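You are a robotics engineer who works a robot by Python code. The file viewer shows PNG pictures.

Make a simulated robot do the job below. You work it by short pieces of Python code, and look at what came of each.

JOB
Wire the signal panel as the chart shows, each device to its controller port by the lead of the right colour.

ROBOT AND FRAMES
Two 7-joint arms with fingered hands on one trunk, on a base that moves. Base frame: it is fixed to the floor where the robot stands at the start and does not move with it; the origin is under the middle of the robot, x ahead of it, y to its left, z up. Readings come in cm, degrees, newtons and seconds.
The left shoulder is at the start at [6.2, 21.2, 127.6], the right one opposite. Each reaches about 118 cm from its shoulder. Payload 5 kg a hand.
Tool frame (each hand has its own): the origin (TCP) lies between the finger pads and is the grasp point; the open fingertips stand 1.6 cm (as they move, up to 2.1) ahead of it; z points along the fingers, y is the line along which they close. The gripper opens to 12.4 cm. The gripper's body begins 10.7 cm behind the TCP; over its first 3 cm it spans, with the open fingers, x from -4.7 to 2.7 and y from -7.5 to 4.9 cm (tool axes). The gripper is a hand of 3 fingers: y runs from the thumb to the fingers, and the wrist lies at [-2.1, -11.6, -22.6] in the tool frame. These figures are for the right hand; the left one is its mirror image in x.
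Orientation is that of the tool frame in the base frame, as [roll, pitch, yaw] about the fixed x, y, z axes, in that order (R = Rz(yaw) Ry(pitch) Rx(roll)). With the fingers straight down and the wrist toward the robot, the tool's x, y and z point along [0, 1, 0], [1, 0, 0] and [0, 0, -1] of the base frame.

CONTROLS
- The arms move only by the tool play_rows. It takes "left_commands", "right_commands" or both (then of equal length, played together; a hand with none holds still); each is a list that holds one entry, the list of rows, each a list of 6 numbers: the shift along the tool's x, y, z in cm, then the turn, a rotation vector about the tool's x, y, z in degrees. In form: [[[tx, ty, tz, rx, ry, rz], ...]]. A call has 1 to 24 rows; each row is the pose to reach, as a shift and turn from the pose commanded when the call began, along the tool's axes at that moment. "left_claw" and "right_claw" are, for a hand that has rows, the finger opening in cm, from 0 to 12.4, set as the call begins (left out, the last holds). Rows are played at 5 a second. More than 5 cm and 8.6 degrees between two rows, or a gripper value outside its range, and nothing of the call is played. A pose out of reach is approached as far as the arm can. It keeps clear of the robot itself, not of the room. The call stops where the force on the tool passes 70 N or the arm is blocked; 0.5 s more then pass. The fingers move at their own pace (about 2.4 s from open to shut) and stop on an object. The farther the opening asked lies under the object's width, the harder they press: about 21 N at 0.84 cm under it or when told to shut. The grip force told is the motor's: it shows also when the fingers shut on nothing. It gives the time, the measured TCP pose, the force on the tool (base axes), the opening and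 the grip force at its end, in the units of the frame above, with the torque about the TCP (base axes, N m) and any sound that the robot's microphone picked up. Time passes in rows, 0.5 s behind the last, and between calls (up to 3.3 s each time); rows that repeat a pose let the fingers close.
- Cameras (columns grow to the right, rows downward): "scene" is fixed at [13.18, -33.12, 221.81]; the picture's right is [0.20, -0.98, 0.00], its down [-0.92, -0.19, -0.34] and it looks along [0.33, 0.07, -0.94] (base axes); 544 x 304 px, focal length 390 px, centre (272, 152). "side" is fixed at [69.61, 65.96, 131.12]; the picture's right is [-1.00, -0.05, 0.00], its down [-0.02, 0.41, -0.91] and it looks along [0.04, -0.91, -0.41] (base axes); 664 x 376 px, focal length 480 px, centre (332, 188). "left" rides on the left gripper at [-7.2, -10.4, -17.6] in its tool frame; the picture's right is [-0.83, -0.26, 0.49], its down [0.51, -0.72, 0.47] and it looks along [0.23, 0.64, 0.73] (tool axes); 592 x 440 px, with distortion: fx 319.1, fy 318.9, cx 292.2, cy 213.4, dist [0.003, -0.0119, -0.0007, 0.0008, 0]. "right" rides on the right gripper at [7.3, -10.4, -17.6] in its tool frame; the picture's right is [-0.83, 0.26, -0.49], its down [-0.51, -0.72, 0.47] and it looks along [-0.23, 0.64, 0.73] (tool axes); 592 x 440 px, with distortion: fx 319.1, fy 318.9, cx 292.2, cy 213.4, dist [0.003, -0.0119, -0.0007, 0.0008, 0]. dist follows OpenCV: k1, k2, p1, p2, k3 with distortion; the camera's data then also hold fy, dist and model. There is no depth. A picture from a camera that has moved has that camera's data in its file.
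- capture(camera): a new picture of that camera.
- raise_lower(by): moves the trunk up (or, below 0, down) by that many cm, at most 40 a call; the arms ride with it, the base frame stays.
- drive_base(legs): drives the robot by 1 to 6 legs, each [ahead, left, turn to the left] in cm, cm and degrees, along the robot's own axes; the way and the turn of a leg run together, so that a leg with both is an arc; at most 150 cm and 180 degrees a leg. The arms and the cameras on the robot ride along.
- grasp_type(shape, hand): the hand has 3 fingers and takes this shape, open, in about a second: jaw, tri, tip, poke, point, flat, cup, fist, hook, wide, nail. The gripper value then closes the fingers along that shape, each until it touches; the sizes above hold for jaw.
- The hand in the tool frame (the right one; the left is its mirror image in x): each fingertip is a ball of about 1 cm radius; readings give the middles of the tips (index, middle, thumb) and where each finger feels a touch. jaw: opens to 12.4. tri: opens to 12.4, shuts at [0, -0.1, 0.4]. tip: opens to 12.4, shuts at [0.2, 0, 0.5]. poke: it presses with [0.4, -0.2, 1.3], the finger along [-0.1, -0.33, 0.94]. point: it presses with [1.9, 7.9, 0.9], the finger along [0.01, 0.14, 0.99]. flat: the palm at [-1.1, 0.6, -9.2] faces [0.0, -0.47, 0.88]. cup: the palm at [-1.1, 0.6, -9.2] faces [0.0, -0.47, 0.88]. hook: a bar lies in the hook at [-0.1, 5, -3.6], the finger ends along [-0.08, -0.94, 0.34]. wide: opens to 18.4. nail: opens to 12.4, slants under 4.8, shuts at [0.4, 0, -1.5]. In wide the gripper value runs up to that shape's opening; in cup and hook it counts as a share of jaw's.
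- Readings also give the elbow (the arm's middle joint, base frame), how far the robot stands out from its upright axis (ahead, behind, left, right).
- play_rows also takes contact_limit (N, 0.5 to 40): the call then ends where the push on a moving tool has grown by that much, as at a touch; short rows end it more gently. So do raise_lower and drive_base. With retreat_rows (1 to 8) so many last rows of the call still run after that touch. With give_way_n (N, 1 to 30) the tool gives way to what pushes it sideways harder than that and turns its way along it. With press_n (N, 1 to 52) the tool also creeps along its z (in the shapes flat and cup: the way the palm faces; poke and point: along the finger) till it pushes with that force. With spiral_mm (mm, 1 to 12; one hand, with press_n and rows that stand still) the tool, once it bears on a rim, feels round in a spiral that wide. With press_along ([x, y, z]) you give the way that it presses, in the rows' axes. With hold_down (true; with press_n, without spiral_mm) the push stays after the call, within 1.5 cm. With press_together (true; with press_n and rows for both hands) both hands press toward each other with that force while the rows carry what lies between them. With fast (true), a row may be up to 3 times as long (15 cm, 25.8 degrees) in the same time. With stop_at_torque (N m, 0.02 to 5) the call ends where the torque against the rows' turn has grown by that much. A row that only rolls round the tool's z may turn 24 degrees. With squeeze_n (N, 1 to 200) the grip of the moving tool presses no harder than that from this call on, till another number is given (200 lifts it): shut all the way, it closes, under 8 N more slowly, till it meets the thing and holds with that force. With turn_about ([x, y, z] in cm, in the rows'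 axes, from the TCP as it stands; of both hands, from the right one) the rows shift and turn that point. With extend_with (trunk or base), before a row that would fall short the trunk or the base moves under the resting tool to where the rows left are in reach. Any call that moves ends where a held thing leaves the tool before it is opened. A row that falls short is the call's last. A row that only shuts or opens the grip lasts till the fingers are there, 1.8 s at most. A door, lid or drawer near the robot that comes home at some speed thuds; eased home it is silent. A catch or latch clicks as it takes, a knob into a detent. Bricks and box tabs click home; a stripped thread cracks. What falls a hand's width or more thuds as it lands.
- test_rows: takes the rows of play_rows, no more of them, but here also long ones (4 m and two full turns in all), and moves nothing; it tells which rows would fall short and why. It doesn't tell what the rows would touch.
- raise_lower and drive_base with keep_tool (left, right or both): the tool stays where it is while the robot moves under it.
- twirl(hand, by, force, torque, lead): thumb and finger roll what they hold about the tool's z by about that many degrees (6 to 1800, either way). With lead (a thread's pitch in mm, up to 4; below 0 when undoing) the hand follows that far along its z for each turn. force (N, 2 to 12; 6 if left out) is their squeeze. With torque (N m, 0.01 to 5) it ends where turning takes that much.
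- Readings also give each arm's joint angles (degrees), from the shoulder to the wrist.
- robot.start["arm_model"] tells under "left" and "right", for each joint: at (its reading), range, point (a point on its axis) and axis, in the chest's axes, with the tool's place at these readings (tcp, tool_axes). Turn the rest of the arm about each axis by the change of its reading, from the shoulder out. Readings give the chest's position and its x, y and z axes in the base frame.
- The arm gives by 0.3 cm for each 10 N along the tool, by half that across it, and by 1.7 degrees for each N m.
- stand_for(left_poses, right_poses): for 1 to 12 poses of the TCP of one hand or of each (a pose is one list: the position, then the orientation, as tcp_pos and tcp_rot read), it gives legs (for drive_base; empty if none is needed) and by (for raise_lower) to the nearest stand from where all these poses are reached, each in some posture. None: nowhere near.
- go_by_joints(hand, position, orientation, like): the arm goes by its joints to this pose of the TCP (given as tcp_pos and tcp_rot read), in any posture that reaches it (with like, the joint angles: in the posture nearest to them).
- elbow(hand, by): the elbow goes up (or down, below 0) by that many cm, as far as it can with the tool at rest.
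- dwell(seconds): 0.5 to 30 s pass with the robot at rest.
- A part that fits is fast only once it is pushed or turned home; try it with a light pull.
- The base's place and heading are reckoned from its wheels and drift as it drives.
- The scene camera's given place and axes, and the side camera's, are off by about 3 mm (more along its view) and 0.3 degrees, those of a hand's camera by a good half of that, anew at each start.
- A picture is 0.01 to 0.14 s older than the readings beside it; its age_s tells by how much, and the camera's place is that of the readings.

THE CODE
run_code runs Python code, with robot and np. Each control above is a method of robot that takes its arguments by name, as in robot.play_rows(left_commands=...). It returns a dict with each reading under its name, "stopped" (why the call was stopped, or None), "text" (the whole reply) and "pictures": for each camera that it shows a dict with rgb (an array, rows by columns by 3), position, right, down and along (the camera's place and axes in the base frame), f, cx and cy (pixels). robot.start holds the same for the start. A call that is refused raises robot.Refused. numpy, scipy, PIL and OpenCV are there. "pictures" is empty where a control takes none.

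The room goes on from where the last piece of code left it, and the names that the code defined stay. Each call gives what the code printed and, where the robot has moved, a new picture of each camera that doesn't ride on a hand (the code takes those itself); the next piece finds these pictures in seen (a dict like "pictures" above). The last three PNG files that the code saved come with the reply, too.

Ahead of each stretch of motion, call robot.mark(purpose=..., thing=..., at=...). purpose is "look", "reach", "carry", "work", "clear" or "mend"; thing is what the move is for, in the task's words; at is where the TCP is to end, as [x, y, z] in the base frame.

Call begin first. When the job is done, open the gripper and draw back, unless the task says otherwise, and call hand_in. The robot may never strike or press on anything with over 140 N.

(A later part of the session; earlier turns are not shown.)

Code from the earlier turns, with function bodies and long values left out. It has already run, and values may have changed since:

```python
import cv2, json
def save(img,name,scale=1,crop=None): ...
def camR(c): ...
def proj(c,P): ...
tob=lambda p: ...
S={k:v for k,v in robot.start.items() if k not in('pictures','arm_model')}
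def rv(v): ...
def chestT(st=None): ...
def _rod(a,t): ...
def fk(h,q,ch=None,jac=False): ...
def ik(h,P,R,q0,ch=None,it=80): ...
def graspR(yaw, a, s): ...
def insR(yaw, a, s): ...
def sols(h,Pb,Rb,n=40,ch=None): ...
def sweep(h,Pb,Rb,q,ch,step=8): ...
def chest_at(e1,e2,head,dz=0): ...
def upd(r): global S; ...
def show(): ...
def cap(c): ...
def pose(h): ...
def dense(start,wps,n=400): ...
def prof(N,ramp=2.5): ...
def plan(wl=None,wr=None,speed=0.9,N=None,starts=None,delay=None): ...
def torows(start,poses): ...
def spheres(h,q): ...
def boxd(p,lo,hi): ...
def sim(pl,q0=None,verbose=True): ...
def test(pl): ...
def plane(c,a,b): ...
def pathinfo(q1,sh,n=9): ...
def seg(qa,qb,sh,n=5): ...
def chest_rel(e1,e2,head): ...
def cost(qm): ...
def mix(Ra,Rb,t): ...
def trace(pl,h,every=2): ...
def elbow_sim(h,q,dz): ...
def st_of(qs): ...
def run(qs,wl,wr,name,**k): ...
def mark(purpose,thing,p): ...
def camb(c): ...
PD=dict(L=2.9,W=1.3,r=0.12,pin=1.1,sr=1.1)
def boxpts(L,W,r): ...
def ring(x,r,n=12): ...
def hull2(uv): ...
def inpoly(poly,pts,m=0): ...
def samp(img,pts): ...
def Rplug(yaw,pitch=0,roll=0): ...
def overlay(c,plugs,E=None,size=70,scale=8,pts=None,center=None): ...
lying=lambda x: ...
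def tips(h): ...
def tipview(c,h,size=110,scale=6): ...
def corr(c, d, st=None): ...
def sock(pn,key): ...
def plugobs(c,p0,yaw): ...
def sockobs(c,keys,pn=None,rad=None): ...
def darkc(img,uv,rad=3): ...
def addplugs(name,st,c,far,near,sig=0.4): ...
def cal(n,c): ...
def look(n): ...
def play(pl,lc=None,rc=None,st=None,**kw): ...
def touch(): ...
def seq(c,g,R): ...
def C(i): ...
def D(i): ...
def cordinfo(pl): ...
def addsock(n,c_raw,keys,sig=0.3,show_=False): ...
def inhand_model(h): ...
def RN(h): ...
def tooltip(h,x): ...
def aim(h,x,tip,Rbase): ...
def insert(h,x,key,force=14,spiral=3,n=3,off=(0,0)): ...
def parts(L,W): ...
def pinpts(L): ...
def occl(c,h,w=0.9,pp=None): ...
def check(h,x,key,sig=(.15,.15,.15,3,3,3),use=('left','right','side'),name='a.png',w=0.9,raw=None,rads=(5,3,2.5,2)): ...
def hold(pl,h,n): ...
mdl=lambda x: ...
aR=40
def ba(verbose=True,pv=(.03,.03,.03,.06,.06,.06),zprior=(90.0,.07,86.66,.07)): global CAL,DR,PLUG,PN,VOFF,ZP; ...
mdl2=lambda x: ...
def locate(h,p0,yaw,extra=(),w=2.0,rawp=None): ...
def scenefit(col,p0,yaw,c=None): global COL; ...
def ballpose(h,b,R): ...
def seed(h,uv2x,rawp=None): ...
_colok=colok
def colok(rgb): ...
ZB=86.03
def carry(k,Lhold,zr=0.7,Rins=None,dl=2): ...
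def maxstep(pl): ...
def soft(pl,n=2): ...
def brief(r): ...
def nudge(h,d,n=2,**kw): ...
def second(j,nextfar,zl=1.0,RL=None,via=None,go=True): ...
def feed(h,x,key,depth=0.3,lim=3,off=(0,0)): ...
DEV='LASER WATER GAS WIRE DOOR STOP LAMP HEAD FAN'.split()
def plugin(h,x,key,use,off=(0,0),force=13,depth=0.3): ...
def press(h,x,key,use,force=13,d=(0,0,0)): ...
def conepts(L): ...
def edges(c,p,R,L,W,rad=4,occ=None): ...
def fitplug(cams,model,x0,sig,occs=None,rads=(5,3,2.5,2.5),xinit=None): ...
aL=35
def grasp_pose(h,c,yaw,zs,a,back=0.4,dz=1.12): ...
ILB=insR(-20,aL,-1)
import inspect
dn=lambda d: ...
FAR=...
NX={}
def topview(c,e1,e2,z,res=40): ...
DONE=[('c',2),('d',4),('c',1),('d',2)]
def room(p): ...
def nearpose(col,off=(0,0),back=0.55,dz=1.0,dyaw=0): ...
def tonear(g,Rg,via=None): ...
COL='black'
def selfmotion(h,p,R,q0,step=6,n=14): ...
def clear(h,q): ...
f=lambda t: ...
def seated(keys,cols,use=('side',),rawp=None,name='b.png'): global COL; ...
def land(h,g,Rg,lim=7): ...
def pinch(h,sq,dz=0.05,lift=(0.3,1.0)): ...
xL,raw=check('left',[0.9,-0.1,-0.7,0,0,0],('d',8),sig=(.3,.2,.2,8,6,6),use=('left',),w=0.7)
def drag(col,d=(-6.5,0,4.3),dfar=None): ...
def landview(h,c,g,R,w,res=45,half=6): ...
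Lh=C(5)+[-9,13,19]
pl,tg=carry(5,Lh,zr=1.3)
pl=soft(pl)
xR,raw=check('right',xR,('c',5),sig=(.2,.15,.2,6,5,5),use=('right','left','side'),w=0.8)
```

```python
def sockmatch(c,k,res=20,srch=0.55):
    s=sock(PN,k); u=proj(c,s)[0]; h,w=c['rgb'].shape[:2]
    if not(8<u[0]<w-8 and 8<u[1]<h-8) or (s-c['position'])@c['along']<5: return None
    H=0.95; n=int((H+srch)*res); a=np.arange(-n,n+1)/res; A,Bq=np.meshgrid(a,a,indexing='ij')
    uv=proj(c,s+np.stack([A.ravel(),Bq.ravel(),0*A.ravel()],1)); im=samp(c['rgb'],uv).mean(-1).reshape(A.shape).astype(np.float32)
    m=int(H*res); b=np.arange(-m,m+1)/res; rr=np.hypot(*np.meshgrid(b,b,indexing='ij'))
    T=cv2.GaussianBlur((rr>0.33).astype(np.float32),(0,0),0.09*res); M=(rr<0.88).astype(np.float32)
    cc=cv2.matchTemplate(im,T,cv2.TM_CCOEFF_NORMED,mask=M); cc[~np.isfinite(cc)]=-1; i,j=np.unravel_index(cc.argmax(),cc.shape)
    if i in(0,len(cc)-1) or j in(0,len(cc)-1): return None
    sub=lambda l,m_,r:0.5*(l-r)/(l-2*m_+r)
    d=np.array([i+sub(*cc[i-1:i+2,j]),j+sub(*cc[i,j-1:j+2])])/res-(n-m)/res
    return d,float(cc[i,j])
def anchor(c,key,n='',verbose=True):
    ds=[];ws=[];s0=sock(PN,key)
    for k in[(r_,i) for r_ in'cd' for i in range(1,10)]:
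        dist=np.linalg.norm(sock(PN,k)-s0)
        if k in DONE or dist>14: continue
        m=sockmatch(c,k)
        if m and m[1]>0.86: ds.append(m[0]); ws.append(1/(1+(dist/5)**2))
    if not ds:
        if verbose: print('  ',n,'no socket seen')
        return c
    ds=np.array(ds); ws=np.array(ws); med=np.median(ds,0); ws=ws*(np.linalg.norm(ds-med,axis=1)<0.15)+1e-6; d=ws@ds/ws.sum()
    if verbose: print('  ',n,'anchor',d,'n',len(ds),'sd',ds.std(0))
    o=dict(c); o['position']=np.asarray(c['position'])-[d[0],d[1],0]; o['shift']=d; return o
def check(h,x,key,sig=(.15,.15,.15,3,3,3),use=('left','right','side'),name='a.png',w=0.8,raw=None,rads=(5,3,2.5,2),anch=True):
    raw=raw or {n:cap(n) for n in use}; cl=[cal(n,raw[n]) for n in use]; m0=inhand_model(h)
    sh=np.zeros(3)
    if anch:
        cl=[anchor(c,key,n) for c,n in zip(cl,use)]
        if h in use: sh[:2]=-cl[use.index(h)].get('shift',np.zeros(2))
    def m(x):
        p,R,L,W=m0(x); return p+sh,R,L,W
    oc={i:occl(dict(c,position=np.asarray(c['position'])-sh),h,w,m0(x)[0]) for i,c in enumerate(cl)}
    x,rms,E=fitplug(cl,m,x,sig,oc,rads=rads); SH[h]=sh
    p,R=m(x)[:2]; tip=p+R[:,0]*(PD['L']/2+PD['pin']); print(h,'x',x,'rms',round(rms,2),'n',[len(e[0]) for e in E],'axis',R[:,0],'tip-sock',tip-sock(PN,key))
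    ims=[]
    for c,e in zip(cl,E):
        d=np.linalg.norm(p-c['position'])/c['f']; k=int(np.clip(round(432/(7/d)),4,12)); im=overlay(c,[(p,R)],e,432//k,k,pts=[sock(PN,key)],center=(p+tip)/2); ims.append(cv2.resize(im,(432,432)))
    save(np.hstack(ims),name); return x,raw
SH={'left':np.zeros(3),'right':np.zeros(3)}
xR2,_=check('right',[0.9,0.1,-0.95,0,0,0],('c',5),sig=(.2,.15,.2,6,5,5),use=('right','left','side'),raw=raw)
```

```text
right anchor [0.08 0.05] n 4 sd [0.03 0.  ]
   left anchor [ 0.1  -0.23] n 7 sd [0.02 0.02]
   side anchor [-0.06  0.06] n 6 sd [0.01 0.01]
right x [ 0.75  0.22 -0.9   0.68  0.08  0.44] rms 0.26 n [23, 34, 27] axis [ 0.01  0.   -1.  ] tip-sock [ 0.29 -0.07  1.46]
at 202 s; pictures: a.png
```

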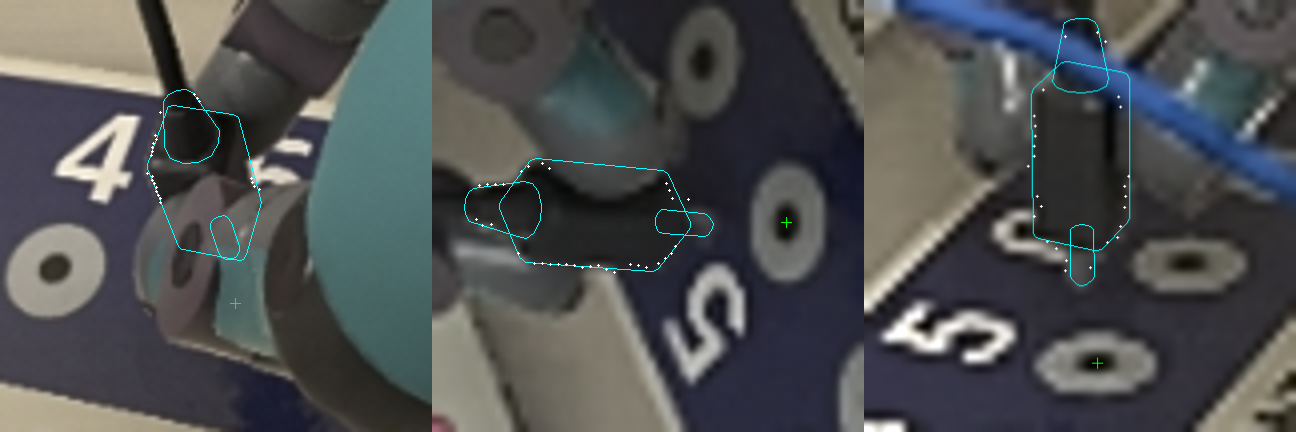

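```python
def tipnow(h,x,key):
    p,R=pose(h); t,ax=tooltip(h,x); return p+SH[h]+R@t-sock(PN,key),R@ax
def feed(h,x,key,depth=0.3,lim=3,off=(0,0)):
    p,R=pose(h); g,Rg=aim(h,x,sock(PN,key)-SH[h]+[off[0],off[1],-depth],R); z0=tipnow(h,x,key)[0][2]
    rows=[]
    for z in [max(z0-0.35,0.45)]+[v for v in (0.7,0.35,0.1,-0.1) if v<max(z0-0.35,0.45)-0.1]+[-depth]: rows.append((g+[0,0,z+depth],Rg))
    r=play({h:rows},contact_limit=lim); print('fed: tip-sock',tipnow(h,x,key)[0],'F',tob(S[h+'_wrist_force']),'g',S[h+'_finger_force']); return r
def press(h,x,key,use,force=13,d=(0,0,0),n=7,**kw):
    r=nudge(h,d,n,press_n=force,**kw)
    x3,raw=check(h,x,key,sig=(.25,.15,.15,8,6,6),use=use,name='a.png')
    return x3,'snap' in r['text']
def plugin(h,x,key,use,off=(0,0),force=13,depth=0.3,**kw):
    mark('work',COL+' plug into '+(('port %d'%key[1]) if key[0]=='c' else DEV[key[1]-1]),aim(h,x,sock(PN,key)-[0,0,1],pose(h)[1])[0])
    feed(h,x,key,depth,off=off)
    x2,raw=check(h,x,key,sig=(.2,.15,.15,6,6,6),use=use,name='b.png')
    e,ax=tipnow(h,x2,key); tilt=np.degrees(np.arccos(-ax[2]))
    if tilt>4.5 or e[2]>-0.08 or np.linalg.norm(e[:2]-off)>0.3: print('HOLD: tilt',round(tilt,1),e); return x2,False
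    return press(h,x2,key,use,force,d=(ax[0]*2,ax[1]*2,-0.15),**kw)
xR=xR2
xR,ok=plugin('right',xR,('c',5),('right','left','side')); print(ok)
```

```text
NOTE stopped in row 6 (right hand): the force on the tool changed by as much as was asked; the commanded pose now lies on the row's line, as far along as the tool got ["stopped in row 6 (right hand): the force on the tool changed by as much as was asked; the commanded pose now lies on the row's line, as far along as the tool got"]
fed: tip-sock [ 0.04 -0.24 -0.31] F [-0.56 -0.21 -0.7 ] g 13.4
   right anchor [-0.09  0.03] n 3 sd [0.01 0.02]
   left anchor [ 0.11 -0.24] n 4 sd [0.02 0.02]
   side anchor [-0.05  0.05] n 3 sd [0.01 0.01]
right x [ 0.69  0.05 -1.01 -7.44  1.26  2.92] rms 0.29 n [20, 26, 30] axis [ 0.04  0.02 -1.  ] tip-sock [ 0.14 -0.05 -0.25]
['time_s: 205.5']
tcp [73.23 20.56 92.28] F [ 0.29 -2.24 11.5 ] g 20.8 tilt [ 0.2   0.46 -0.11]
   right anchor [-0.13 -0.15] n 2 sd [0. 0.]
   left anchor [-0.21  0.04] n 4 sd [0.03 0.02]
   side anchor [-0.05  0.05] n 3 sd [0.01 0.01]
right x [  0.43   0.    -0.8  -18.18   2.31  -0.14] rms 0.36 n [19, 27, 23] axis [-0.02  0.04 -1.  ] tip-sock [ 0.17  0.05 -0.54]
False
at 206 s; pictures: scene, side, b.png, a.png
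```

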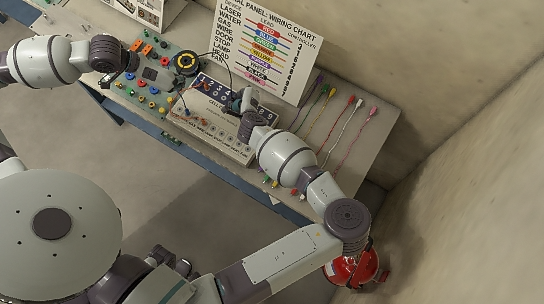

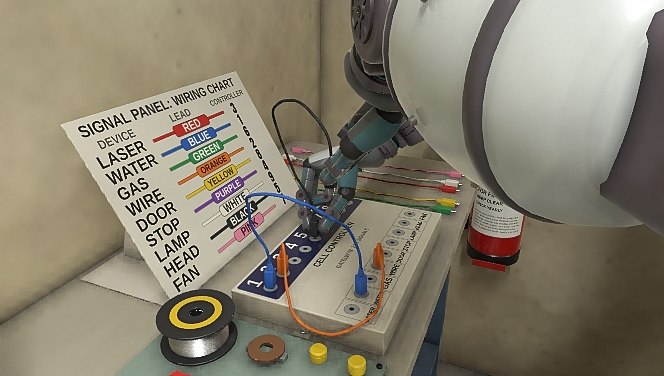

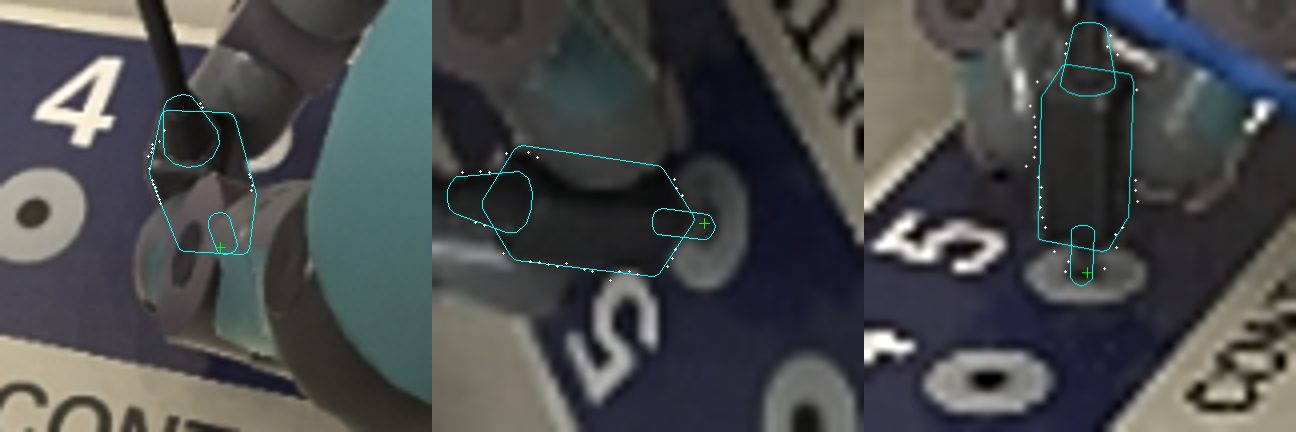

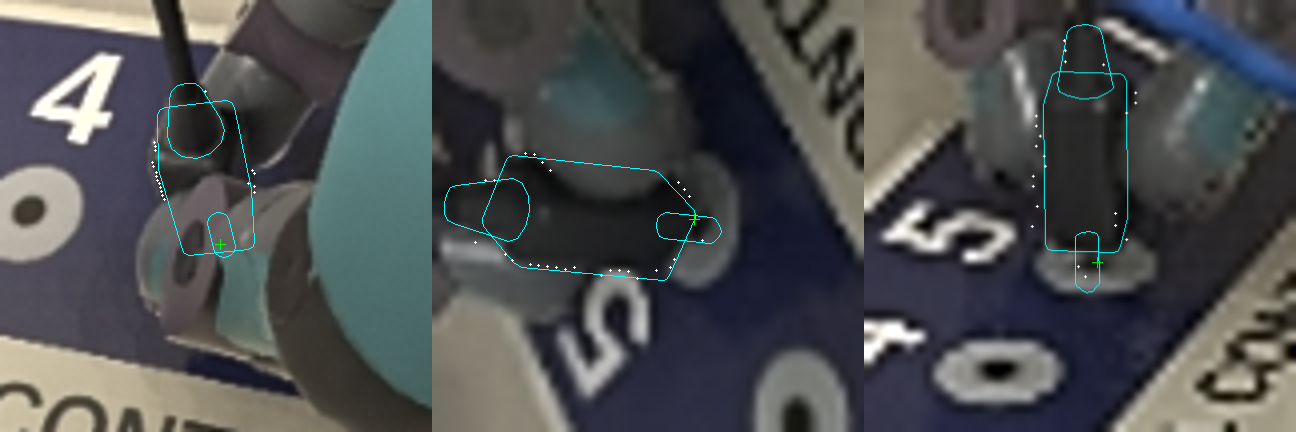

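```python
xR[3]=-8
xR,ok=press('right',xR,('c',5),('right','left','side'),14,d=(-0.14,-0.08,-0.15)); print(ok); touch()
```

```text
['time_s: 207.4', 'heard: snap']
tcp [73.12 20.62 91.94] F [-0.05 -0.44 13.8 ] g 21.0 tilt [ 0.4   0.3  -0.14]
   right anchor [-0.14 -0.2 ] n 2 sd [0.01 0.01]
   left anchor [-0.2   0.04] n 3 sd [0.02 0.  ]
   side anchor [-0.05  0.05] n 3 sd [0.01 0.01]
right x [ 0.45 -0.06 -0.65 -2.7   5.29 -2.14] rms 0.29 n [20, 29, 24] axis [-0.04  0.1  -0.99] tip-sock [-0.06  0.14 -0.88]
True
   left_torque: [-0.01, 0.0, 0.01]
   left_fingertips: [[-0.3, 1.44, 0.68], [1.35, -0.29, -7.05], [-0.02, -1.6, 0.22]]
   left_touch: [[-0.23, 0.63, 0.56], -, [-0.11, -0.72, 0.43]]
   right_torque: [0.02, -0.02, 0.0]
   right_fingertips: [[0.34, 1.28, 0.5], [-1.27, -0.34, -7.1], [0.18, -1.42, 0.38]]
   right_touch: [[0.3, 0.63, 0.52], -, [0.27, -0.67, 0.27]]
at 208 s; pictures: scene, side, a.png
```

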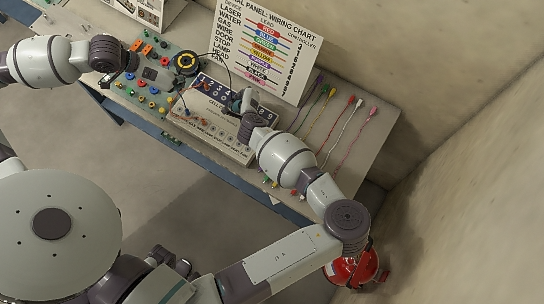

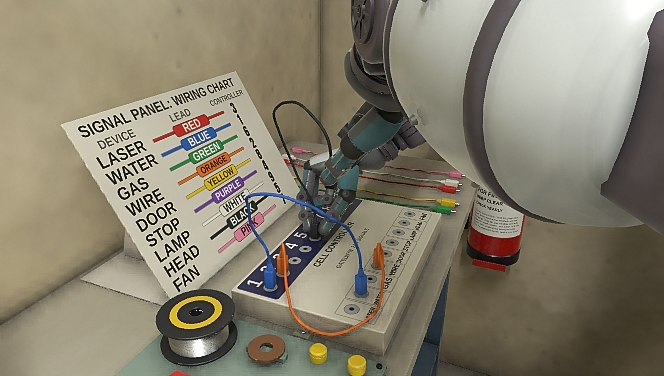

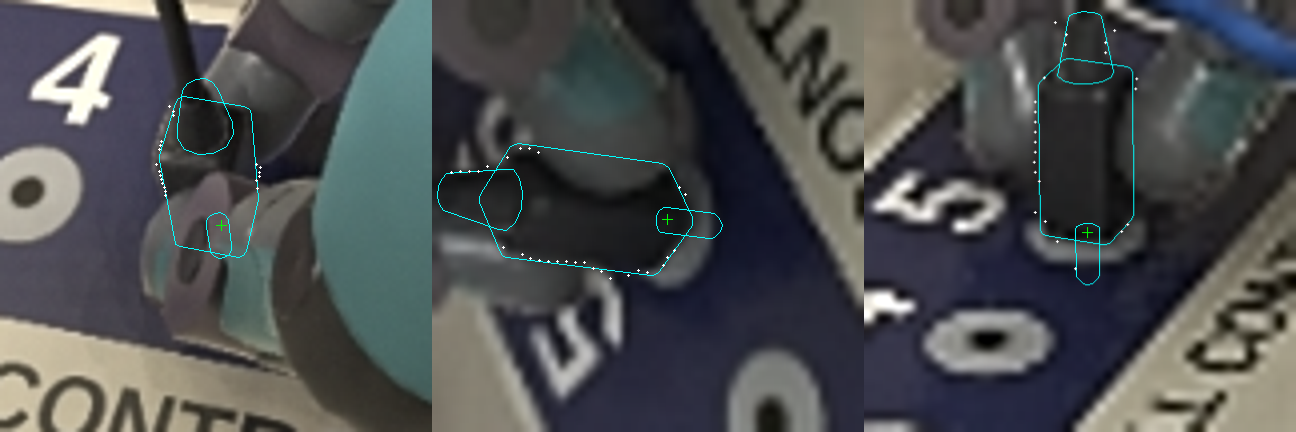

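```python
DONE.append(('c',5))
def farpre(far):
    gR,RgR=grasp_pose('right',far,0,ZB,aR,back=0.6,dz=1.03); return gR+RgR@[0,0,-3.2]+[0,0,0.9],RgR
def second(j,nextfar,zl=1.2,RL=None,dl=6,zc=106,e1c=60.5):
    pr_,Rr=pose('right'); pl_,Rl=pose('left'); RL=ILB if RL is None else RL
    tgL=aim('left',xL,D(j)+[0,0,zl],RL)
    hv,Rh=farpre(nextfar) if not isinstance(nextfar,dict) else (nextfar['p'],nextfar['R']); fr=lambda t:pr_[1]+(hv[1]-pr_[1])*t; fl=lambda t:pl_[1]+(tgL[0][1]-pl_[1])*t
    wr=[(pr_+[0,-0.1,0.7],Rr),(pr_+[0,-2.2,4.5],Rr),([77,fr(.33),104],mix(Rr,Rh,.28)),([85 if fr(.72)>-6 else 87,fr(.72),102],mix(Rr,Rh,.75)),(hv+[-0.8,0.3,2.5],Rh),(hv,Rh)]
    wl=[([e1c+1,fl(.5),zc],mix(Rl,tgL[1],.5)),(tgL[0]+[0.2,(fl(.85)-tgL[0][1]),6.5],mix(Rl,tgL[1],.93)),(tgL[0]+[0,0.1,2.2],tgL[1]),tgL]
    pl=soft(plan(wl,wr,speed=0.9,delay={'right':2,'left':dl})); sim(pl); print(maxstep(pl)); test(pl)
    return pl,tgL
xL,_=check('left',xL,('d',8),sig=(.2,.15,.2,6,5,5),use=('left',),w=0.8,anch=False)
nf=np.array(FAR['red'])+[-7.2,0]
pl,tgL=second(8,nf); trace(pl,'left',4); trace(pl,'right',4)
```

```text
left x [ 1.28 -0.13 -0.58  1.25  7.23 -1.55] rms 0.35 n [51] axis [ 0.12  0.03 -0.99] tip-sock [ 4.32 24.49 15.24]
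rows 24 {('right', 'wall'): (3.9, 'upper', 20), ('right', 'plugs'): (5.4, 'hand', 0)}
  left [  91.   28.  -84.  126.   25. -110.   59.] elbow [ 50.  50. 111.]
  right [ 117.   46. -123.   84.   -3.   12.   29.] elbow [ 39. -44. 128.]
0.86
every row is in reach
    0 [ 64.  35. 109.] [ 99.  80. -73. 129.  90. -45. -50.] [ 23.  79. 126.] 
    4 [ 64.  35. 109.] [ 99.  80. -73. 129.  90. -45. -50.] [ 23.  79. 126.] 
    8 [ 63.  30. 108.] [ 99.  76. -74. 135.  69. -48. -21.] [ 27.  77. 125.] 
    12 [ 62.  23. 106.] [ 97.  60. -75. 140.  44. -72.  18.] [ 37.  71. 121.] 
    16 [ 61.  18. 104.] [ 96.  44. -77. 137.  34. -97.  41.] [ 46.  61. 117.] 
    20 [61. 10. 98.] [  92.   28.  -82.  128.   27. -112.   58.] [ 51.  50. 112.] 
    23 [61. 10. 95.] [  90.   28.  -84.  126.   24. -110.   59.] [ 50.  50. 111.] 
    0 [73. 21. 92.] [ 108.   32. -108.  107.   30.  -34.  120.] [ 46. -34. 123.] 
    4 [74. 16. 99.] [ 118.   37. -112.  111.   39.  -31.  113.] [ 44. -38. 130.] 
    8 [ 77.   9. 104.] [ 135.   37. -126.  108.   43.  -19.   89.] [ 42. -38. 140.] 
    12 [ 81.   2. 103.] [ 140.   37. -136.  103.   32.   -8.   72.] [ 41. -38. 143.] 
    16 [ 85.  -6. 102.] [ 138.   40. -137.   97.   15.    1.   56.] [ 40. -40. 141.] 
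    20 [ 88. -15.  94.] [ 123.   47. -127.   88.   -3.   10.   33.] [ 38. -45. 131.] 
    23 [ 89. -16.  90.] [ 117.   46. -123.   84.   -3.   12.   30.] [ 39. -44. 128.]
at 208 s; pictures: scene, side, a.png
```

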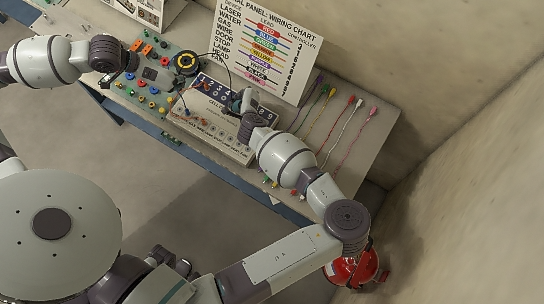

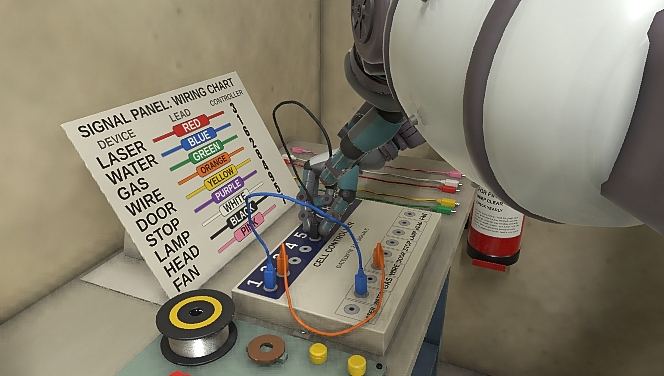

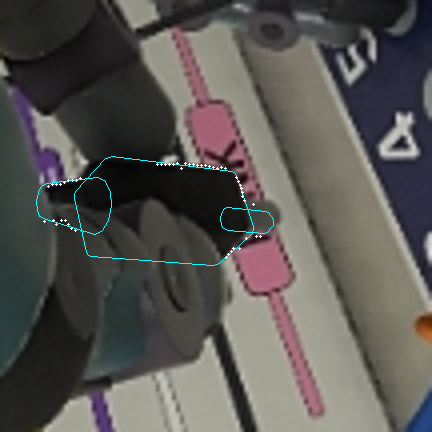

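```python
SIDE=cal('side',raw['side'])['position']; print(SIDE)
def los(h,q,P,cam=None):
    cam=SIDE if cam is None else cam; u=P-cam; L=np.linalg.norm(u); u=u/L; b=(99,'')
    for c,r,n in spheres(h,q):
        t=np.clip((c-cam)@u,0,L); d=np.linalg.norm(cam+u*t-c)-r
        if d<b[0]: b=(round(float(d),1),n)
    return b
xL=np.array([1.0,-0.13,-0.68,2,2,-3.5])
for j in(8,):
  for yaw in(-20,-30):
    tg_=aim('left',xL,D(j)+[0,0,1],insR(yaw,aL,-1)); print(j,yaw)
    for q in selfmotion('left',*tg_,[90,28,-84,126,24,-110,59],step=10,n=6): print('  ',q.round(),tob(fk('left',q)[2][3]).round(),los('left',q,D(j)+[0,0,1.5]))
```

```text
[ 43.1   86.07 131.21]
8 -20
   [  91.   26.  -88.  126.   20. -114.   59.] [ 51.  48. 111.] (-5.5, 'upper')
   [  96.   26.  -93.  126.   24. -112.   64.] [ 52.  48. 114.] (-3.6, 'upper')
   [ 102.   25.  -98.  126.   28. -110.   69.] [ 53.  47. 118.] (0.0, 'upper')
   [ 107.   25. -103.  126.   32. -107.   73.] [ 54.  47. 122.] (3.8, 'upper')
   [ 112.   23. -108.  126.   35. -104.   78.] [ 55.  46. 126.] (7.7, 'upper')
   [ 118.   21. -113.  126.   39. -101.   83.] [ 55.  44. 129.] (9.7, 'hand')
   [ 123.   19. -118.  126.   42.  -97.   87.] [ 55.  43. 133.] (9.7, 'hand')
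8 -30
   [  61.   21.  -59.  129.   -4. -110.   20.] [39. 46. 93.] (7.9, 'fore')
   [  66.   24.  -63.  129.    0. -110.   26.] [41. 47. 95.] (6.5, 'fore')
   [  71.   26.  -68.  129.    4. -110.   32.] [43. 49. 98.] (5.3, 'fore')
   [  76.   27.  -73.  129.    8. -109.   37.] [ 45.  50. 102.] (3.9, 'fore')
   [  81.   29.  -78.  129.   12. -108.   43.] [ 47.  50. 105.] (1.3, 'fore')
   [  87.   29.  -84.  129.   16. -107.   48.] [ 49.  51. 108.] (-1.7, 'upper')
   [  92.   30.  -89.  129.   19. -105.   53.] [ 50.  51. 112.] (-5.2, 'upper')
   [  98.   29.  -95.  129.   22. -104.   58.] [ 51.  51. 116.] (-3.9, 'upper')
   [ 103.   29. -100.  129.   25. -101.   63.] [ 53.  50. 119.] (-0.1, 'upper')
   [ 109.   28. -106.  129.   28.  -99.   68.] [ 53.  49. 123.] (3.8, 'upper')
   [ 114.   26. -111.  129.   31.  -96.   72.] [ 54.  48. 127.] (7.8, 'upper')
   [ 120.   24. -116.  129.   34.  -93.   77.] [ 54.  47. 131.] (9.4, 'hand')
   [ 125.   21. -121.  129.   36.  -90.   82.] [ 55.  45. 135.] (9.4, 'hand')
at 208 s; pictures: none, as the robot has not moved
```

```python
RL=insR(-25,aL,-1)
pl,tgL=second(8,nf,RL=RL)
gN,RgN=nearpose('red')
for q in selfmotion('left',*pose('left'),S['left_joint angles'],step=8,n=7)[7:]:
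    qs=sim(pl,{'left':q},verbose=False); q1=qs['left']
    p2=plan([([58,0,104],mix(tgL[1],RgN,.45)),(gN+[2,0,6],RgN),(gN,RgN)],None,starts={'left':tgL}); q2=sim(p2,qs,verbose=False)['left']
    print(tob(fk('left',q)[2][3]).round(),'->',q1.round(),tob(fk('left',q1)[2][3]).round(),los('left',q1,D(8)+[0,0,1.5]),'->',q2.round(),tob(fk('left',q2)[2][3]).round())
```

```text
rows 24 {('right', 'wall'): (3.9, 'upper', 20), ('right', 'plugs'): (5.4, 'hand', 0)}
  left [  90.   28.  -86.  128.   18. -111.   53.] elbow [ 50.  49. 110.]
  right [ 117.   46. -123.   84.   -3.   12.   29.] elbow [ 39. -44. 128.]
0.86
every row is in reach
[ 23.  79. 126.] -> [  90.   28.  -86.  128.   18. -111.   53.] [ 50.  49. 110.] (-4.0, 'upper') -> [ 75.   1. -57.  60. 102. -91. -17.] [ 47.  28. 100.]
[ 23.  79. 127.] -> [  93.   28.  -89.  128.   20. -109.   57.] [ 51.  49. 112.] (-5.8, 'upper') -> [ 77.   2. -61.  60. 106. -88. -17.] [ 48.  29. 101.]
[ 23.  79. 127.] -> [  97.   28.  -93.  128.   23. -108.   60.] [ 52.  49. 115.] (-4.0, 'upper') -> [ 79.   3. -64.  60. 109. -86. -18.] [ 49.  30. 102.]
[ 23.  79. 128.] -> [ 100.   27.  -97.  128.   25. -107.   63.] [ 53.  49. 117.] (-1.6, 'upper') -> [ 80.   4. -68.  60. 113. -85. -19.] [ 49.  30. 103.]
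[ 23.  79. 129.] -> [ 104.   27. -100.  128.   28. -105.   67.] [ 53.  49. 119.] (0.8, 'upper') -> [ 82.   4. -71.  60. 116. -83. -19.] [ 50.  30. 104.]
[ 23.  79. 129.] -> [ 107.   26. -103.  128.   30. -104.   70.] [ 54.  48. 122.] (3.2, 'upper') -> [ 84.   5. -74.  60. 119. -81. -20.] [ 50.  31. 105.]
[ 23.  79. 130.] -> [ 110.   26. -106.  128.   32. -102.   72.] [ 54.  48. 124.] (5.6, 'upper') -> [ 85.   5. -77.  60. 121. -80. -21.] [ 51.  31. 105.]
[ 23.  79. 131.] -> [ 113.   25. -109.  128.   33. -100.   75.] [ 54.  47. 126.] (7.8, 'upper') -> [ 86.   5. -79.  60. 124. -79. -22.] [ 51.  31. 106.]
at 208 s; pictures: scene, side
```

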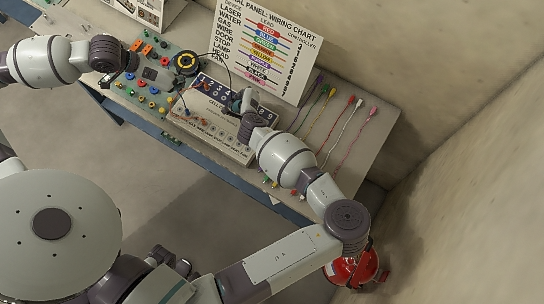

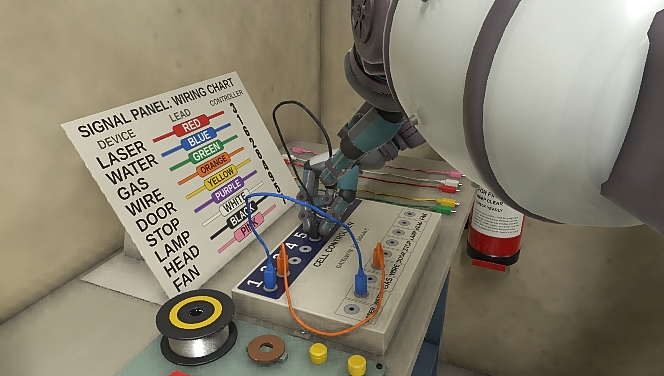

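```python
pl,tgL=second(8,nf,RL=RL,zl=1.5)
mark('carry','black plug to HEAD',tgL[0])
r=play(pl,rc=1.9); show()
r=upd(robot.elbow(hand='left',by=18)); brief(r); show(); touch()
xL,raw=check('left',xL,('d',8),sig=(.3,.12,.2,6,6,5),use=('left','side'),w=0.8)
```

```text
rows 24 {('right', 'wall'): (3.9, 'upper', 20), ('right', 'plugs'): (5.4, 'hand', 0)}
  left [  90.   28.  -86.  128.   18. -111.   53.] elbow [ 50.  49. 110.]
  right [ 117.   46. -123.   84.   -3.   12.   29.] elbow [ 39. -44. 128.]
0.86
every row is in reach
left tcp [60.42  9.55 95.06] q [  89.   28.  -85.  128.   18. -111.   53.] elbow [ 50.  49. 110.] wrist [ 44.   6. 114.] F [-0.24  0.66 -0.1 ] w 0.84 g 5.3
right tcp [ 89.23 -15.7   90.01] q [ 118.   46. -124.   84.   -1.   11.   28.] elbow [ 39. -44. 128.] wrist [ 73. -27. 106.] F [-0.1   0.28  0.  ] w 2.21 g 0.1
['time_s: 216.4']
left tcp [60.42  9.6  95.08] q [ 114.   24. -110.  128.   34. -100.   75.] elbow [ 55.  47. 127.] wrist [ 44.   6. 114.] F [ 0.07  0.98 -0.1 ] w 0.97 g 5.1
right tcp [ 89.37 -15.7   89.98] q [ 118.   46. -124.   84.   -1.   11.   28.] elbow [ 39. -44. 128.] wrist [ 73. -27. 106.] F [0.19 0.07 0.  ] w 2.21 g 0.2
   left_torque: [0.01, -0.01, -0.04]
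   left_fingertips: [[-0.35, 1.47, 0.48], [1.28, -0.31, -7.13], [-0.11, -1.62, 0.33]]
   left_touch: [[-0.33, 0.7, 0.54], -, [-0.1, -0.67, 0.45]]
   right_torque: [0.02, 0.02, -0.02]
   right_fingertips: [[0.1, 1.91, 0.48], [-1.34, -0.5, -5.74], [0.1, -2.05, 0.31]]
   left anchor [ 0.01 -0.05] n 6 sd [0.01 0.02]
   side anchor [-0.05  0.07] n 6 sd [0.01 0.02]
left x [ 1.21 -0.08 -0.67  1.66  1.36 -3.87] rms 0.23 n [59, 25] axis [-0.01 -0.01 -1.  ] tip-sock [ 0.07 -0.05  1.45]
at 216 s; pictures: scene, side, a.png
```

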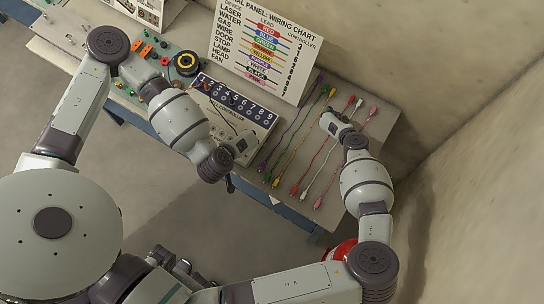

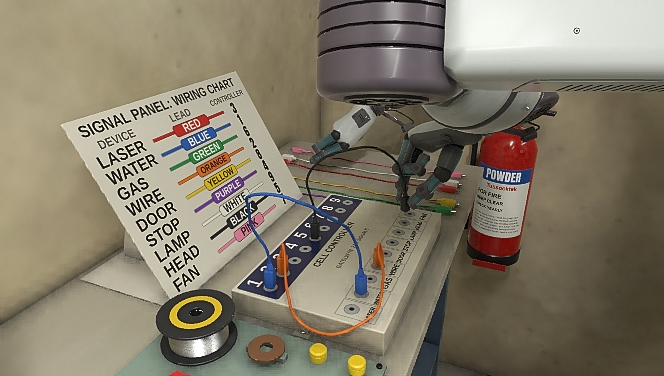

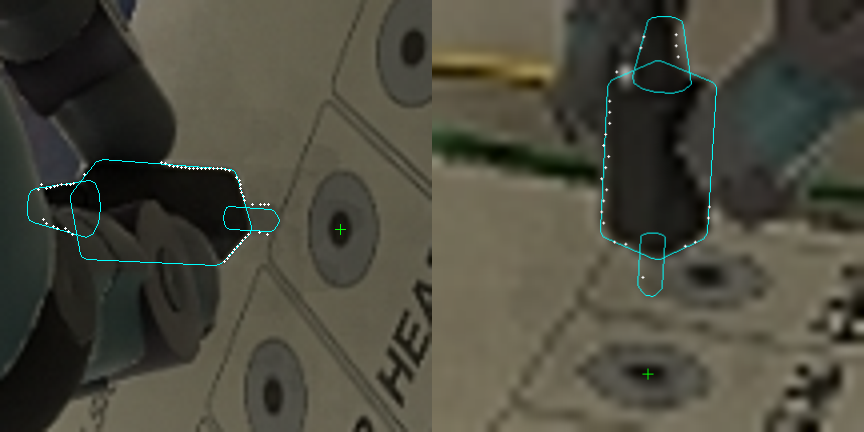

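```python
xL,ok=plugin('left',xL,('d',8),('left','side'),force=12,squeeze_n=16); print(ok); touch()
```

```text
fed: tip-sock [-0.06 -0.08 -0.23] F [-0.45  0.37  2.  ] g 5.2
   left anchor [-0.09 -0.07] n 5 sd [0.02 0.02]
   side anchor [-0.05  0.07] n 4 sd [0.01 0.02]
left x [ 1.06 -0.08 -0.65  3.7   2.26 -6.07] rms 0.18 n [44, 27] axis [-0.03  0.03 -1.  ] tip-sock [-0.04  0.01 -0.08]
HOLD: tilt 2.5 [-0.04  0.01 -0.08]
False
   left_torque: [0.01, -0.02, -0.03]
   left_fingertips: [[-0.35, 1.47, 0.48], [1.25, -0.34, -6.96], [0.06, -1.61, 0.25]]
   left_touch: [[-0.2, 0.66, 0.43], -, [-0.19, -0.7, 0.29]]
   right_torque: [-0.01, 0.0, 0.04]
   right_fingertips: [[0.1, 1.91, 0.48], [-1.34, -0.5, -5.74], [0.1, -2.05, 0.31]]
at 218 s; pictures: scene, side, b.png
```

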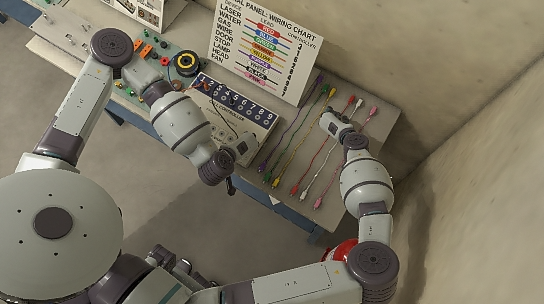

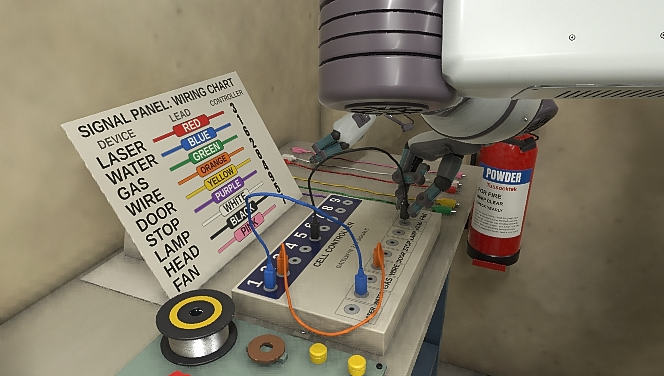

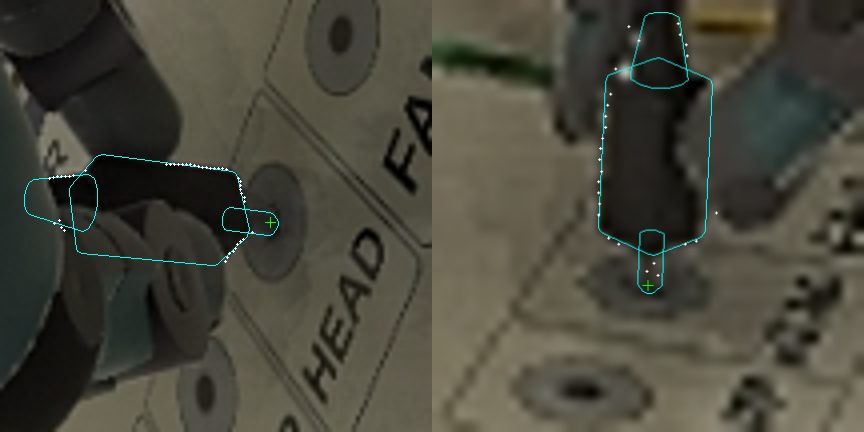

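```python
xL,ok=press('left',xL,('d',8),('left','side'),12,d=(-0.1,0.06,-0.15),n=9,squeeze_n=16); print(ok); touch()
```

```text
['time_s: 220.0']
tcp [60.11  9.55 92.94] F [-0.13 -3.14 10.4 ] g 16.2 tilt [-4.35 -0.87 64.73]
   left anchor [0.   0.04] n 5 sd [0.03 0.02]
   side anchor [-0.04  0.07] n 4 sd [0.02 0.02]
left x [ 0.99  0.18 -0.77 11.36  3.74 -7.62] rms 0.23 n [39, 31] axis [-0.03  0.07 -1.  ] tip-sock [-0.   -0.01 -0.44]
False
   left_torque: [-0.02, -0.02, -0.01]
   left_fingertips: [[-0.35, 1.47, 0.48], [1.22, -0.26, -7.14], [0.03, -1.43, 0.26]]
   left_touch: [[-0.26, 0.79, 0.48], -, [-0.04, -0.53, 0.27]]
   right_torque: [-0.02, -0.02, -0.01]
   right_fingertips: [[0.1, 1.91, 0.48], [-1.34, -0.5, -5.74], [0.1, -2.05, 0.31]]
at 220 s; pictures: scene, side, a.png
```

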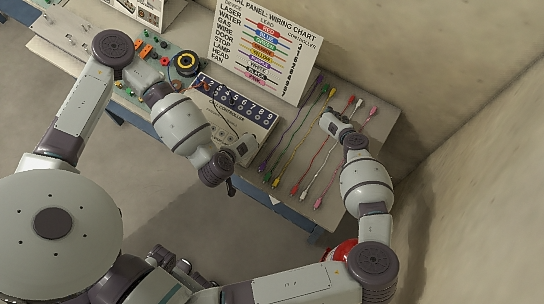

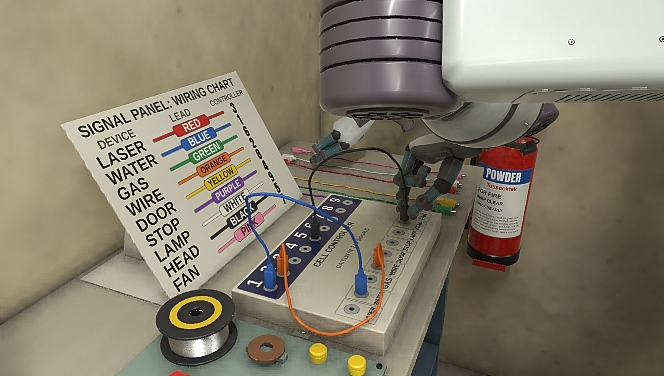

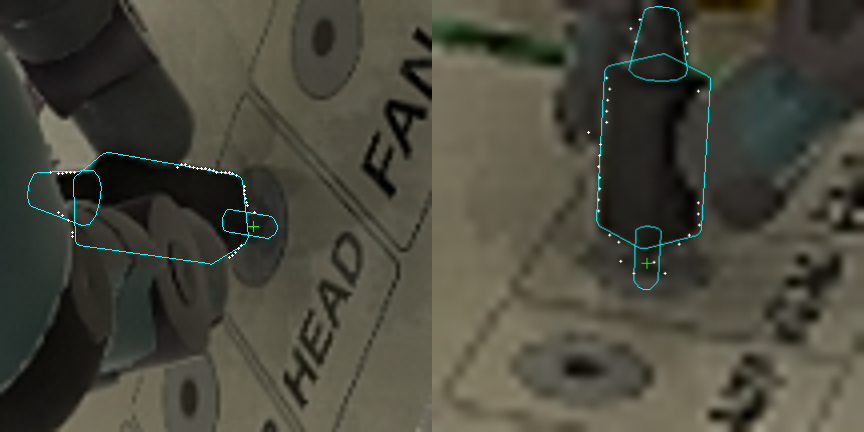

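```python
xL,ok=press('left',xL,('d',8),('left','side'),14,d=(0,0.02,-0.2),n=7,squeeze_n=18); print(ok); touch()
```

```text
['time_s: 221.6', 'heard: snap']
tcp [60.14  9.54 92.5 ] F [ 0.05  0.44 10.  ] g 17.9 tilt [-4.49 -0.97 64.71]
   left anchor [-0.06 -0.01] n 4 sd [0.02 0.02]
   side anchor [-0.05  0.07] n 4 sd [0.02 0.02]
left x [ 0.89  0.12 -0.68 13.47  7.71 -6.75] rms 0.25 n [35, 26] axis [ 0.02  0.12 -0.99] tip-sock [ 0.13  0.1  -0.77]
True
   left_torque: [-0.02, -0.05, -0.02]
   left_fingertips: [[-0.42, 1.34, 0.48], [1.22, -0.26, -7.14], [-0.05, -1.4, 0.15]]
   left_touch: [[-0.27, 0.66, 0.48], -, [-0.11, -0.66, 0.3]]
   right_torque: [-0.03, 0.01, 0.02]
   right_fingertips: [[0.1, 1.91, 0.48], [-1.34, -0.5, -5.74], [0.1, -2.05, 0.31]]
at 222 s; pictures: scene, side, a.png
```

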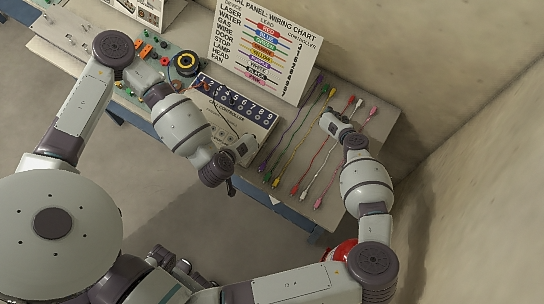

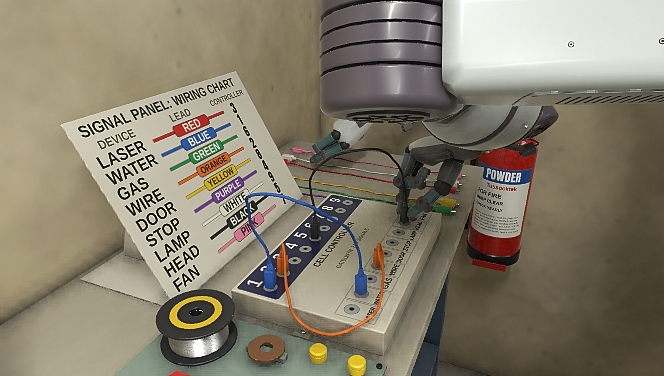

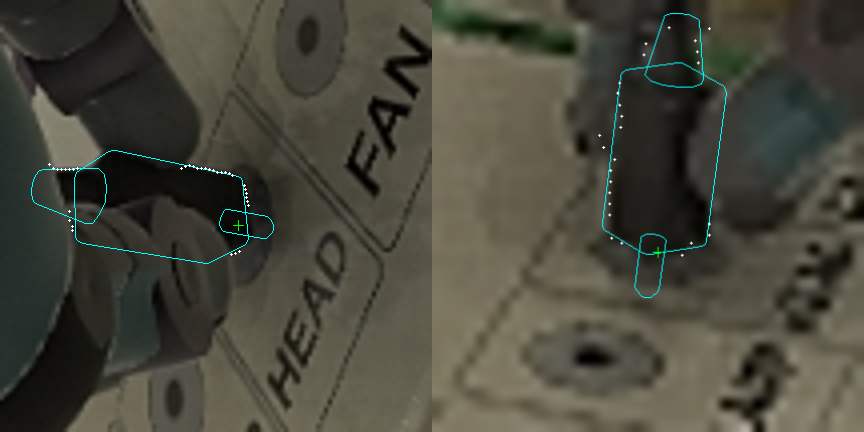

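```python
DONE.append(('d',8))
raw={n:cap(n) for n in('scene',)}
for k in('red','white','yellow','green','purple','pink'):
    x,n=scenefit(k,NX[k],180); print(k,x,n)
    if n>7: NX[k]=x
COL='red'; g,Rg=nearpose('red',(0,0.05),back=0.55)
p,R=pose('left'); pre=g+Rg@[0,0,-2.6]+[0,0,0.3]
def yawR(R,a): return rv([0,0,a])@R
for name,Rm in(('geo',mix(R,Rg,.5)),('yawfirst',mix(yawR(R,-65),Rg,.15)),('yawhalf',mix(mix(R,Rg,.5),yawR(R,-65),.5)),('pitchfirst',mix(yawR(Rg,65),R,.15))):
  for pm in([58,-2,104],[66,-2,104],[52,-2,102],[58,-6,110]):
    wl=[(p+[0,0,0.6],R),(p-R[:,2]*3+[0,0,1.5],R),(pm,Rm),(pre+[1.2,0.5,4],mix(Rm,Rg,.92)),(pre,Rg),(g,Rg)]
    pl=plan(wl,None,speed=0.92); qs=sim(pl,verbose=False); print(name,pm,len(pl['left']),qs['left'].round(),tob(fk('left',qs['left'])[2][3]).round())
```

```text
red [ 56.98 -15.27  86.68 179.58] 15
white [ 56.88 -18.94  86.68 180.48] 15
yellow [ 55.63  -8.2   86.68 179.99] 14
green [ 56.11  -4.49  86.68 178.79] 12
purple [ 58.63  -0.96  86.68 180.56] 11
pink [ 56.72 -24.66  86.68 180.58] 15
geo [58, -2, 104] 18 [ 86.   4. -78.  59. 122. -80. -22.] [ 51.  30. 106.]
geo [66, -2, 104] 18 [ 86.   5. -78.  59. 123. -79. -22.] [ 51.  30. 106.]
geo [52, -2, 102] 18 [ 86.   4. -78.  59. 122. -80. -22.] [ 51.  30. 106.]
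geo [58, -6, 110] 19 [ 84.   4. -75.  59. 119. -81. -21.] [ 51.  30. 105.]
yawfirst [58, -2, 104] 23 [ 96.   5. -98.  59. 143. -72. -29.] [ 54.  30. 113.]
yawfirst [66, -2, 104] 23 [ 97.   5. -99.  59. 144. -71. -30.] [ 54.  30. 113.]
yawfirst [52, -2, 102] 23 [ 97.   5. -99.  59. 144. -71. -30.] [ 54.  30. 113.]
yawfirst [58, -6, 110] 23 [ 93.   5. -92.  59. 137. -74. -27.] [ 53.  31. 111.]
yawhalf [58, -2, 104] 20 [ 91.   5. -88.  59. 132. -75. -25.] [ 53.  31. 109.]
yawhalf [66, -2, 104] 20 [ 91.   5. -88.  59. 133. -75. -25.] [ 53.  31. 109.]
yawhalf [52, -2, 102] 20 [ 91.   5. -88.  59. 133. -75. -25.] [ 53.  31. 109.]
yawhalf [58, -6, 110] 20 [ 89.   5. -83.  59. 128. -77. -23.] [ 52.  31. 108.]
pitchfirst [58, -2, 104] 23 [ 87.   5. -80.  59. 124. -79. -22.] [ 52.  31. 107.]
pitchfirst [66, -2, 104] 23 [ 86.   5. -79.  59. 123. -79. -22.] [ 51.  30. 106.]
pitchfirst [52, -2, 102] 23 [ 88.   5. -82.  59. 127. -78. -23.] [ 52.  31. 107.]
pitchfirst [58, -6, 110] 23 [ 85.   4. -76.  59. 121. -80. -21.] [ 51.  30. 105.]
at 222 s; pictures: none, as the robot has not moved
```

```python
def tonear(g,Rg,yawamt=None,back=3.0):
    p,R=pose('left'); pre=g+Rg@[0,0,-2.6]+[0,0,0.3]; f=lambda t:p[1]+(pre[1]-p[1])*t
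    ya=np.degrees(np.arctan2(Rg[1,1],Rg[0,1])-np.arctan2(R[1,1],R[0,1])) if yawamt is None else yawamt
    Rm=mix(yawR(R,ya),Rg,.15); e2m=max(f(.5),-2) if p[1]<20 else f(.55)
    wl=[(p+[0,0,0.6],R),(p-R[:,2]*back+[0,0,1.8],R),([58.5,e2m,104],Rm),(pre+[1.2,0.5,4],mix(Rm,Rg,.92)),(pre,Rg)]
    pl=soft(plan(wl,None,speed=0.95,delay={'left':2})); sim({'left':pl['left']+[(g,Rg)]}); print(len(pl['left']),maxstep(pl)); test(pl); return pl
pl=tonear(g,Rg); trace(pl,'left',3)
```

```text
rows 25 {('left', 'bench'): (3.5, 'hand', 24), ('left', 'box'): (5.5, 'fore', 24), ('left', 'plugs'): (4.3, 'fore', 24), 'arms': (0.7, 'wrist', 'hand', 22)}
  left [ 96.   5. -98.  59. 143. -72. -29.] elbow [ 54.  30. 113.]
24 0.94
every row is in reach
    0 [60. 10. 92.] [ 113.   24. -112.  127.   31. -100.   77.] [ 55.  46. 125.] 
    3 [59.  8. 97.] [ 115.   22. -108.  128.   36. -103.   76.] [ 55.  45. 128.] 
    6 [ 59.   4. 102.] [ 120.   26. -105.  132.   37.  -85.   59.] [ 54.  48. 132.] 
    9 [ 59.   1. 103.] [ 123.   33. -105.  131.   44.  -59.   38.] [ 52.  53. 134.] 
    12 [ 59.  -4. 104.] [ 127.   31. -108.  120.   73.  -35.    8.] [ 52.  52. 136.] 
    15 [ 60.  -9. 101.] [ 119.   23. -102.  101.  111.  -43.  -16.] [ 55.  45. 131.] 
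    18 [ 61. -13.  97.] [108.  14. -96.  78. 130. -60. -24.] [ 56.  38. 122.] 
    21 [ 60. -15.  90.] [ 97.   4. -95.  57. 141. -74. -28.] [ 54.  30. 114.] 
    23 [ 60. -15.  89.] [ 96.   4. -95.  55. 141. -75. -29.] [ 54.  29. 113.]
at 222 s; pictures: scene, side
```

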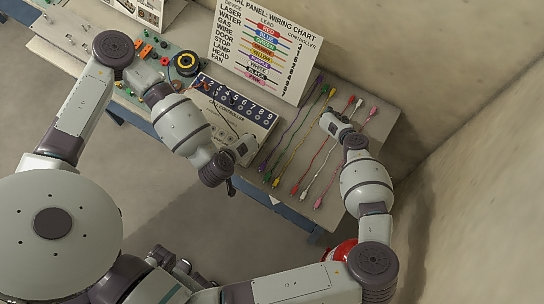

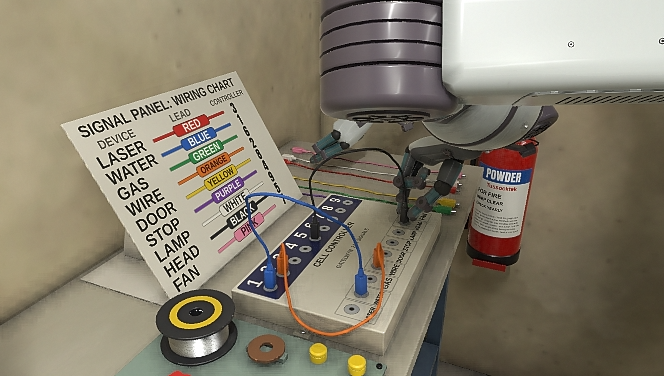

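```python
pr,Rr=pose('right'); N=len(pl['left'])
pl['right']=plan(None,[(pr+[1.5,-2.0,0.3],Rr)],N=N,delay={'right':8})['right']; sim(pl); test(pl)
mark('reach','red lead, near plug',g)
r=play(pl,lc=1.7); show()
raw={n:cap(n) for n in('left',)}
x,im=locate('left',NX['red'],180,w=1.7); 
COL='white'; xw,im2=locate('left',NX['white'],180,w=1.7); COL='red'; save(np.hstack([im,im2]),'a.png')
```

```text
rows 24 {('left', 'bench'): (5.3, 'hand', 23), ('left', 'plugs'): (5.5, 'hand', 0), ('right', 'wall'): (4.5, 'upper', 10), ('right', 'ext'): (5.9, 'fore', 0), 'arms': (3.3, 'wrist', 'hand', 21)}
  left [ 97.   4. -97.  55. 144. -74. -30.] elbow [ 54.  29. 114.]
  right [ 118.   46. -124.   80.   -1.   15.   28.] elbow [ 39. -44. 128.]
every row is in reach
left tcp [ 60.18 -15.26  88.49] q [ 94.   4. -92.  54. 138. -76. -28.] elbow [ 54.  29. 112.] wrist [ 80.  -4. 100.] F [ 0.29 -0.21 -0.3 ] w 1.56 g 0.0
right tcp [ 90.76 -17.66  90.32] q [ 118.   46. -124.   80.   -1.   15.   28.] elbow [ 39. -44. 128.] wrist [ 75. -29. 107.] F [-0.23  0.34 -0.1 ] w 2.21 g 0.0
left red [ 56.66 -15.33  86.68 179.91] 0.09 [65]
left white [ 56.7  -19.09  86.68 180.18] 0.11 [57]
at 228 s; pictures: scene, side, a.png
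```

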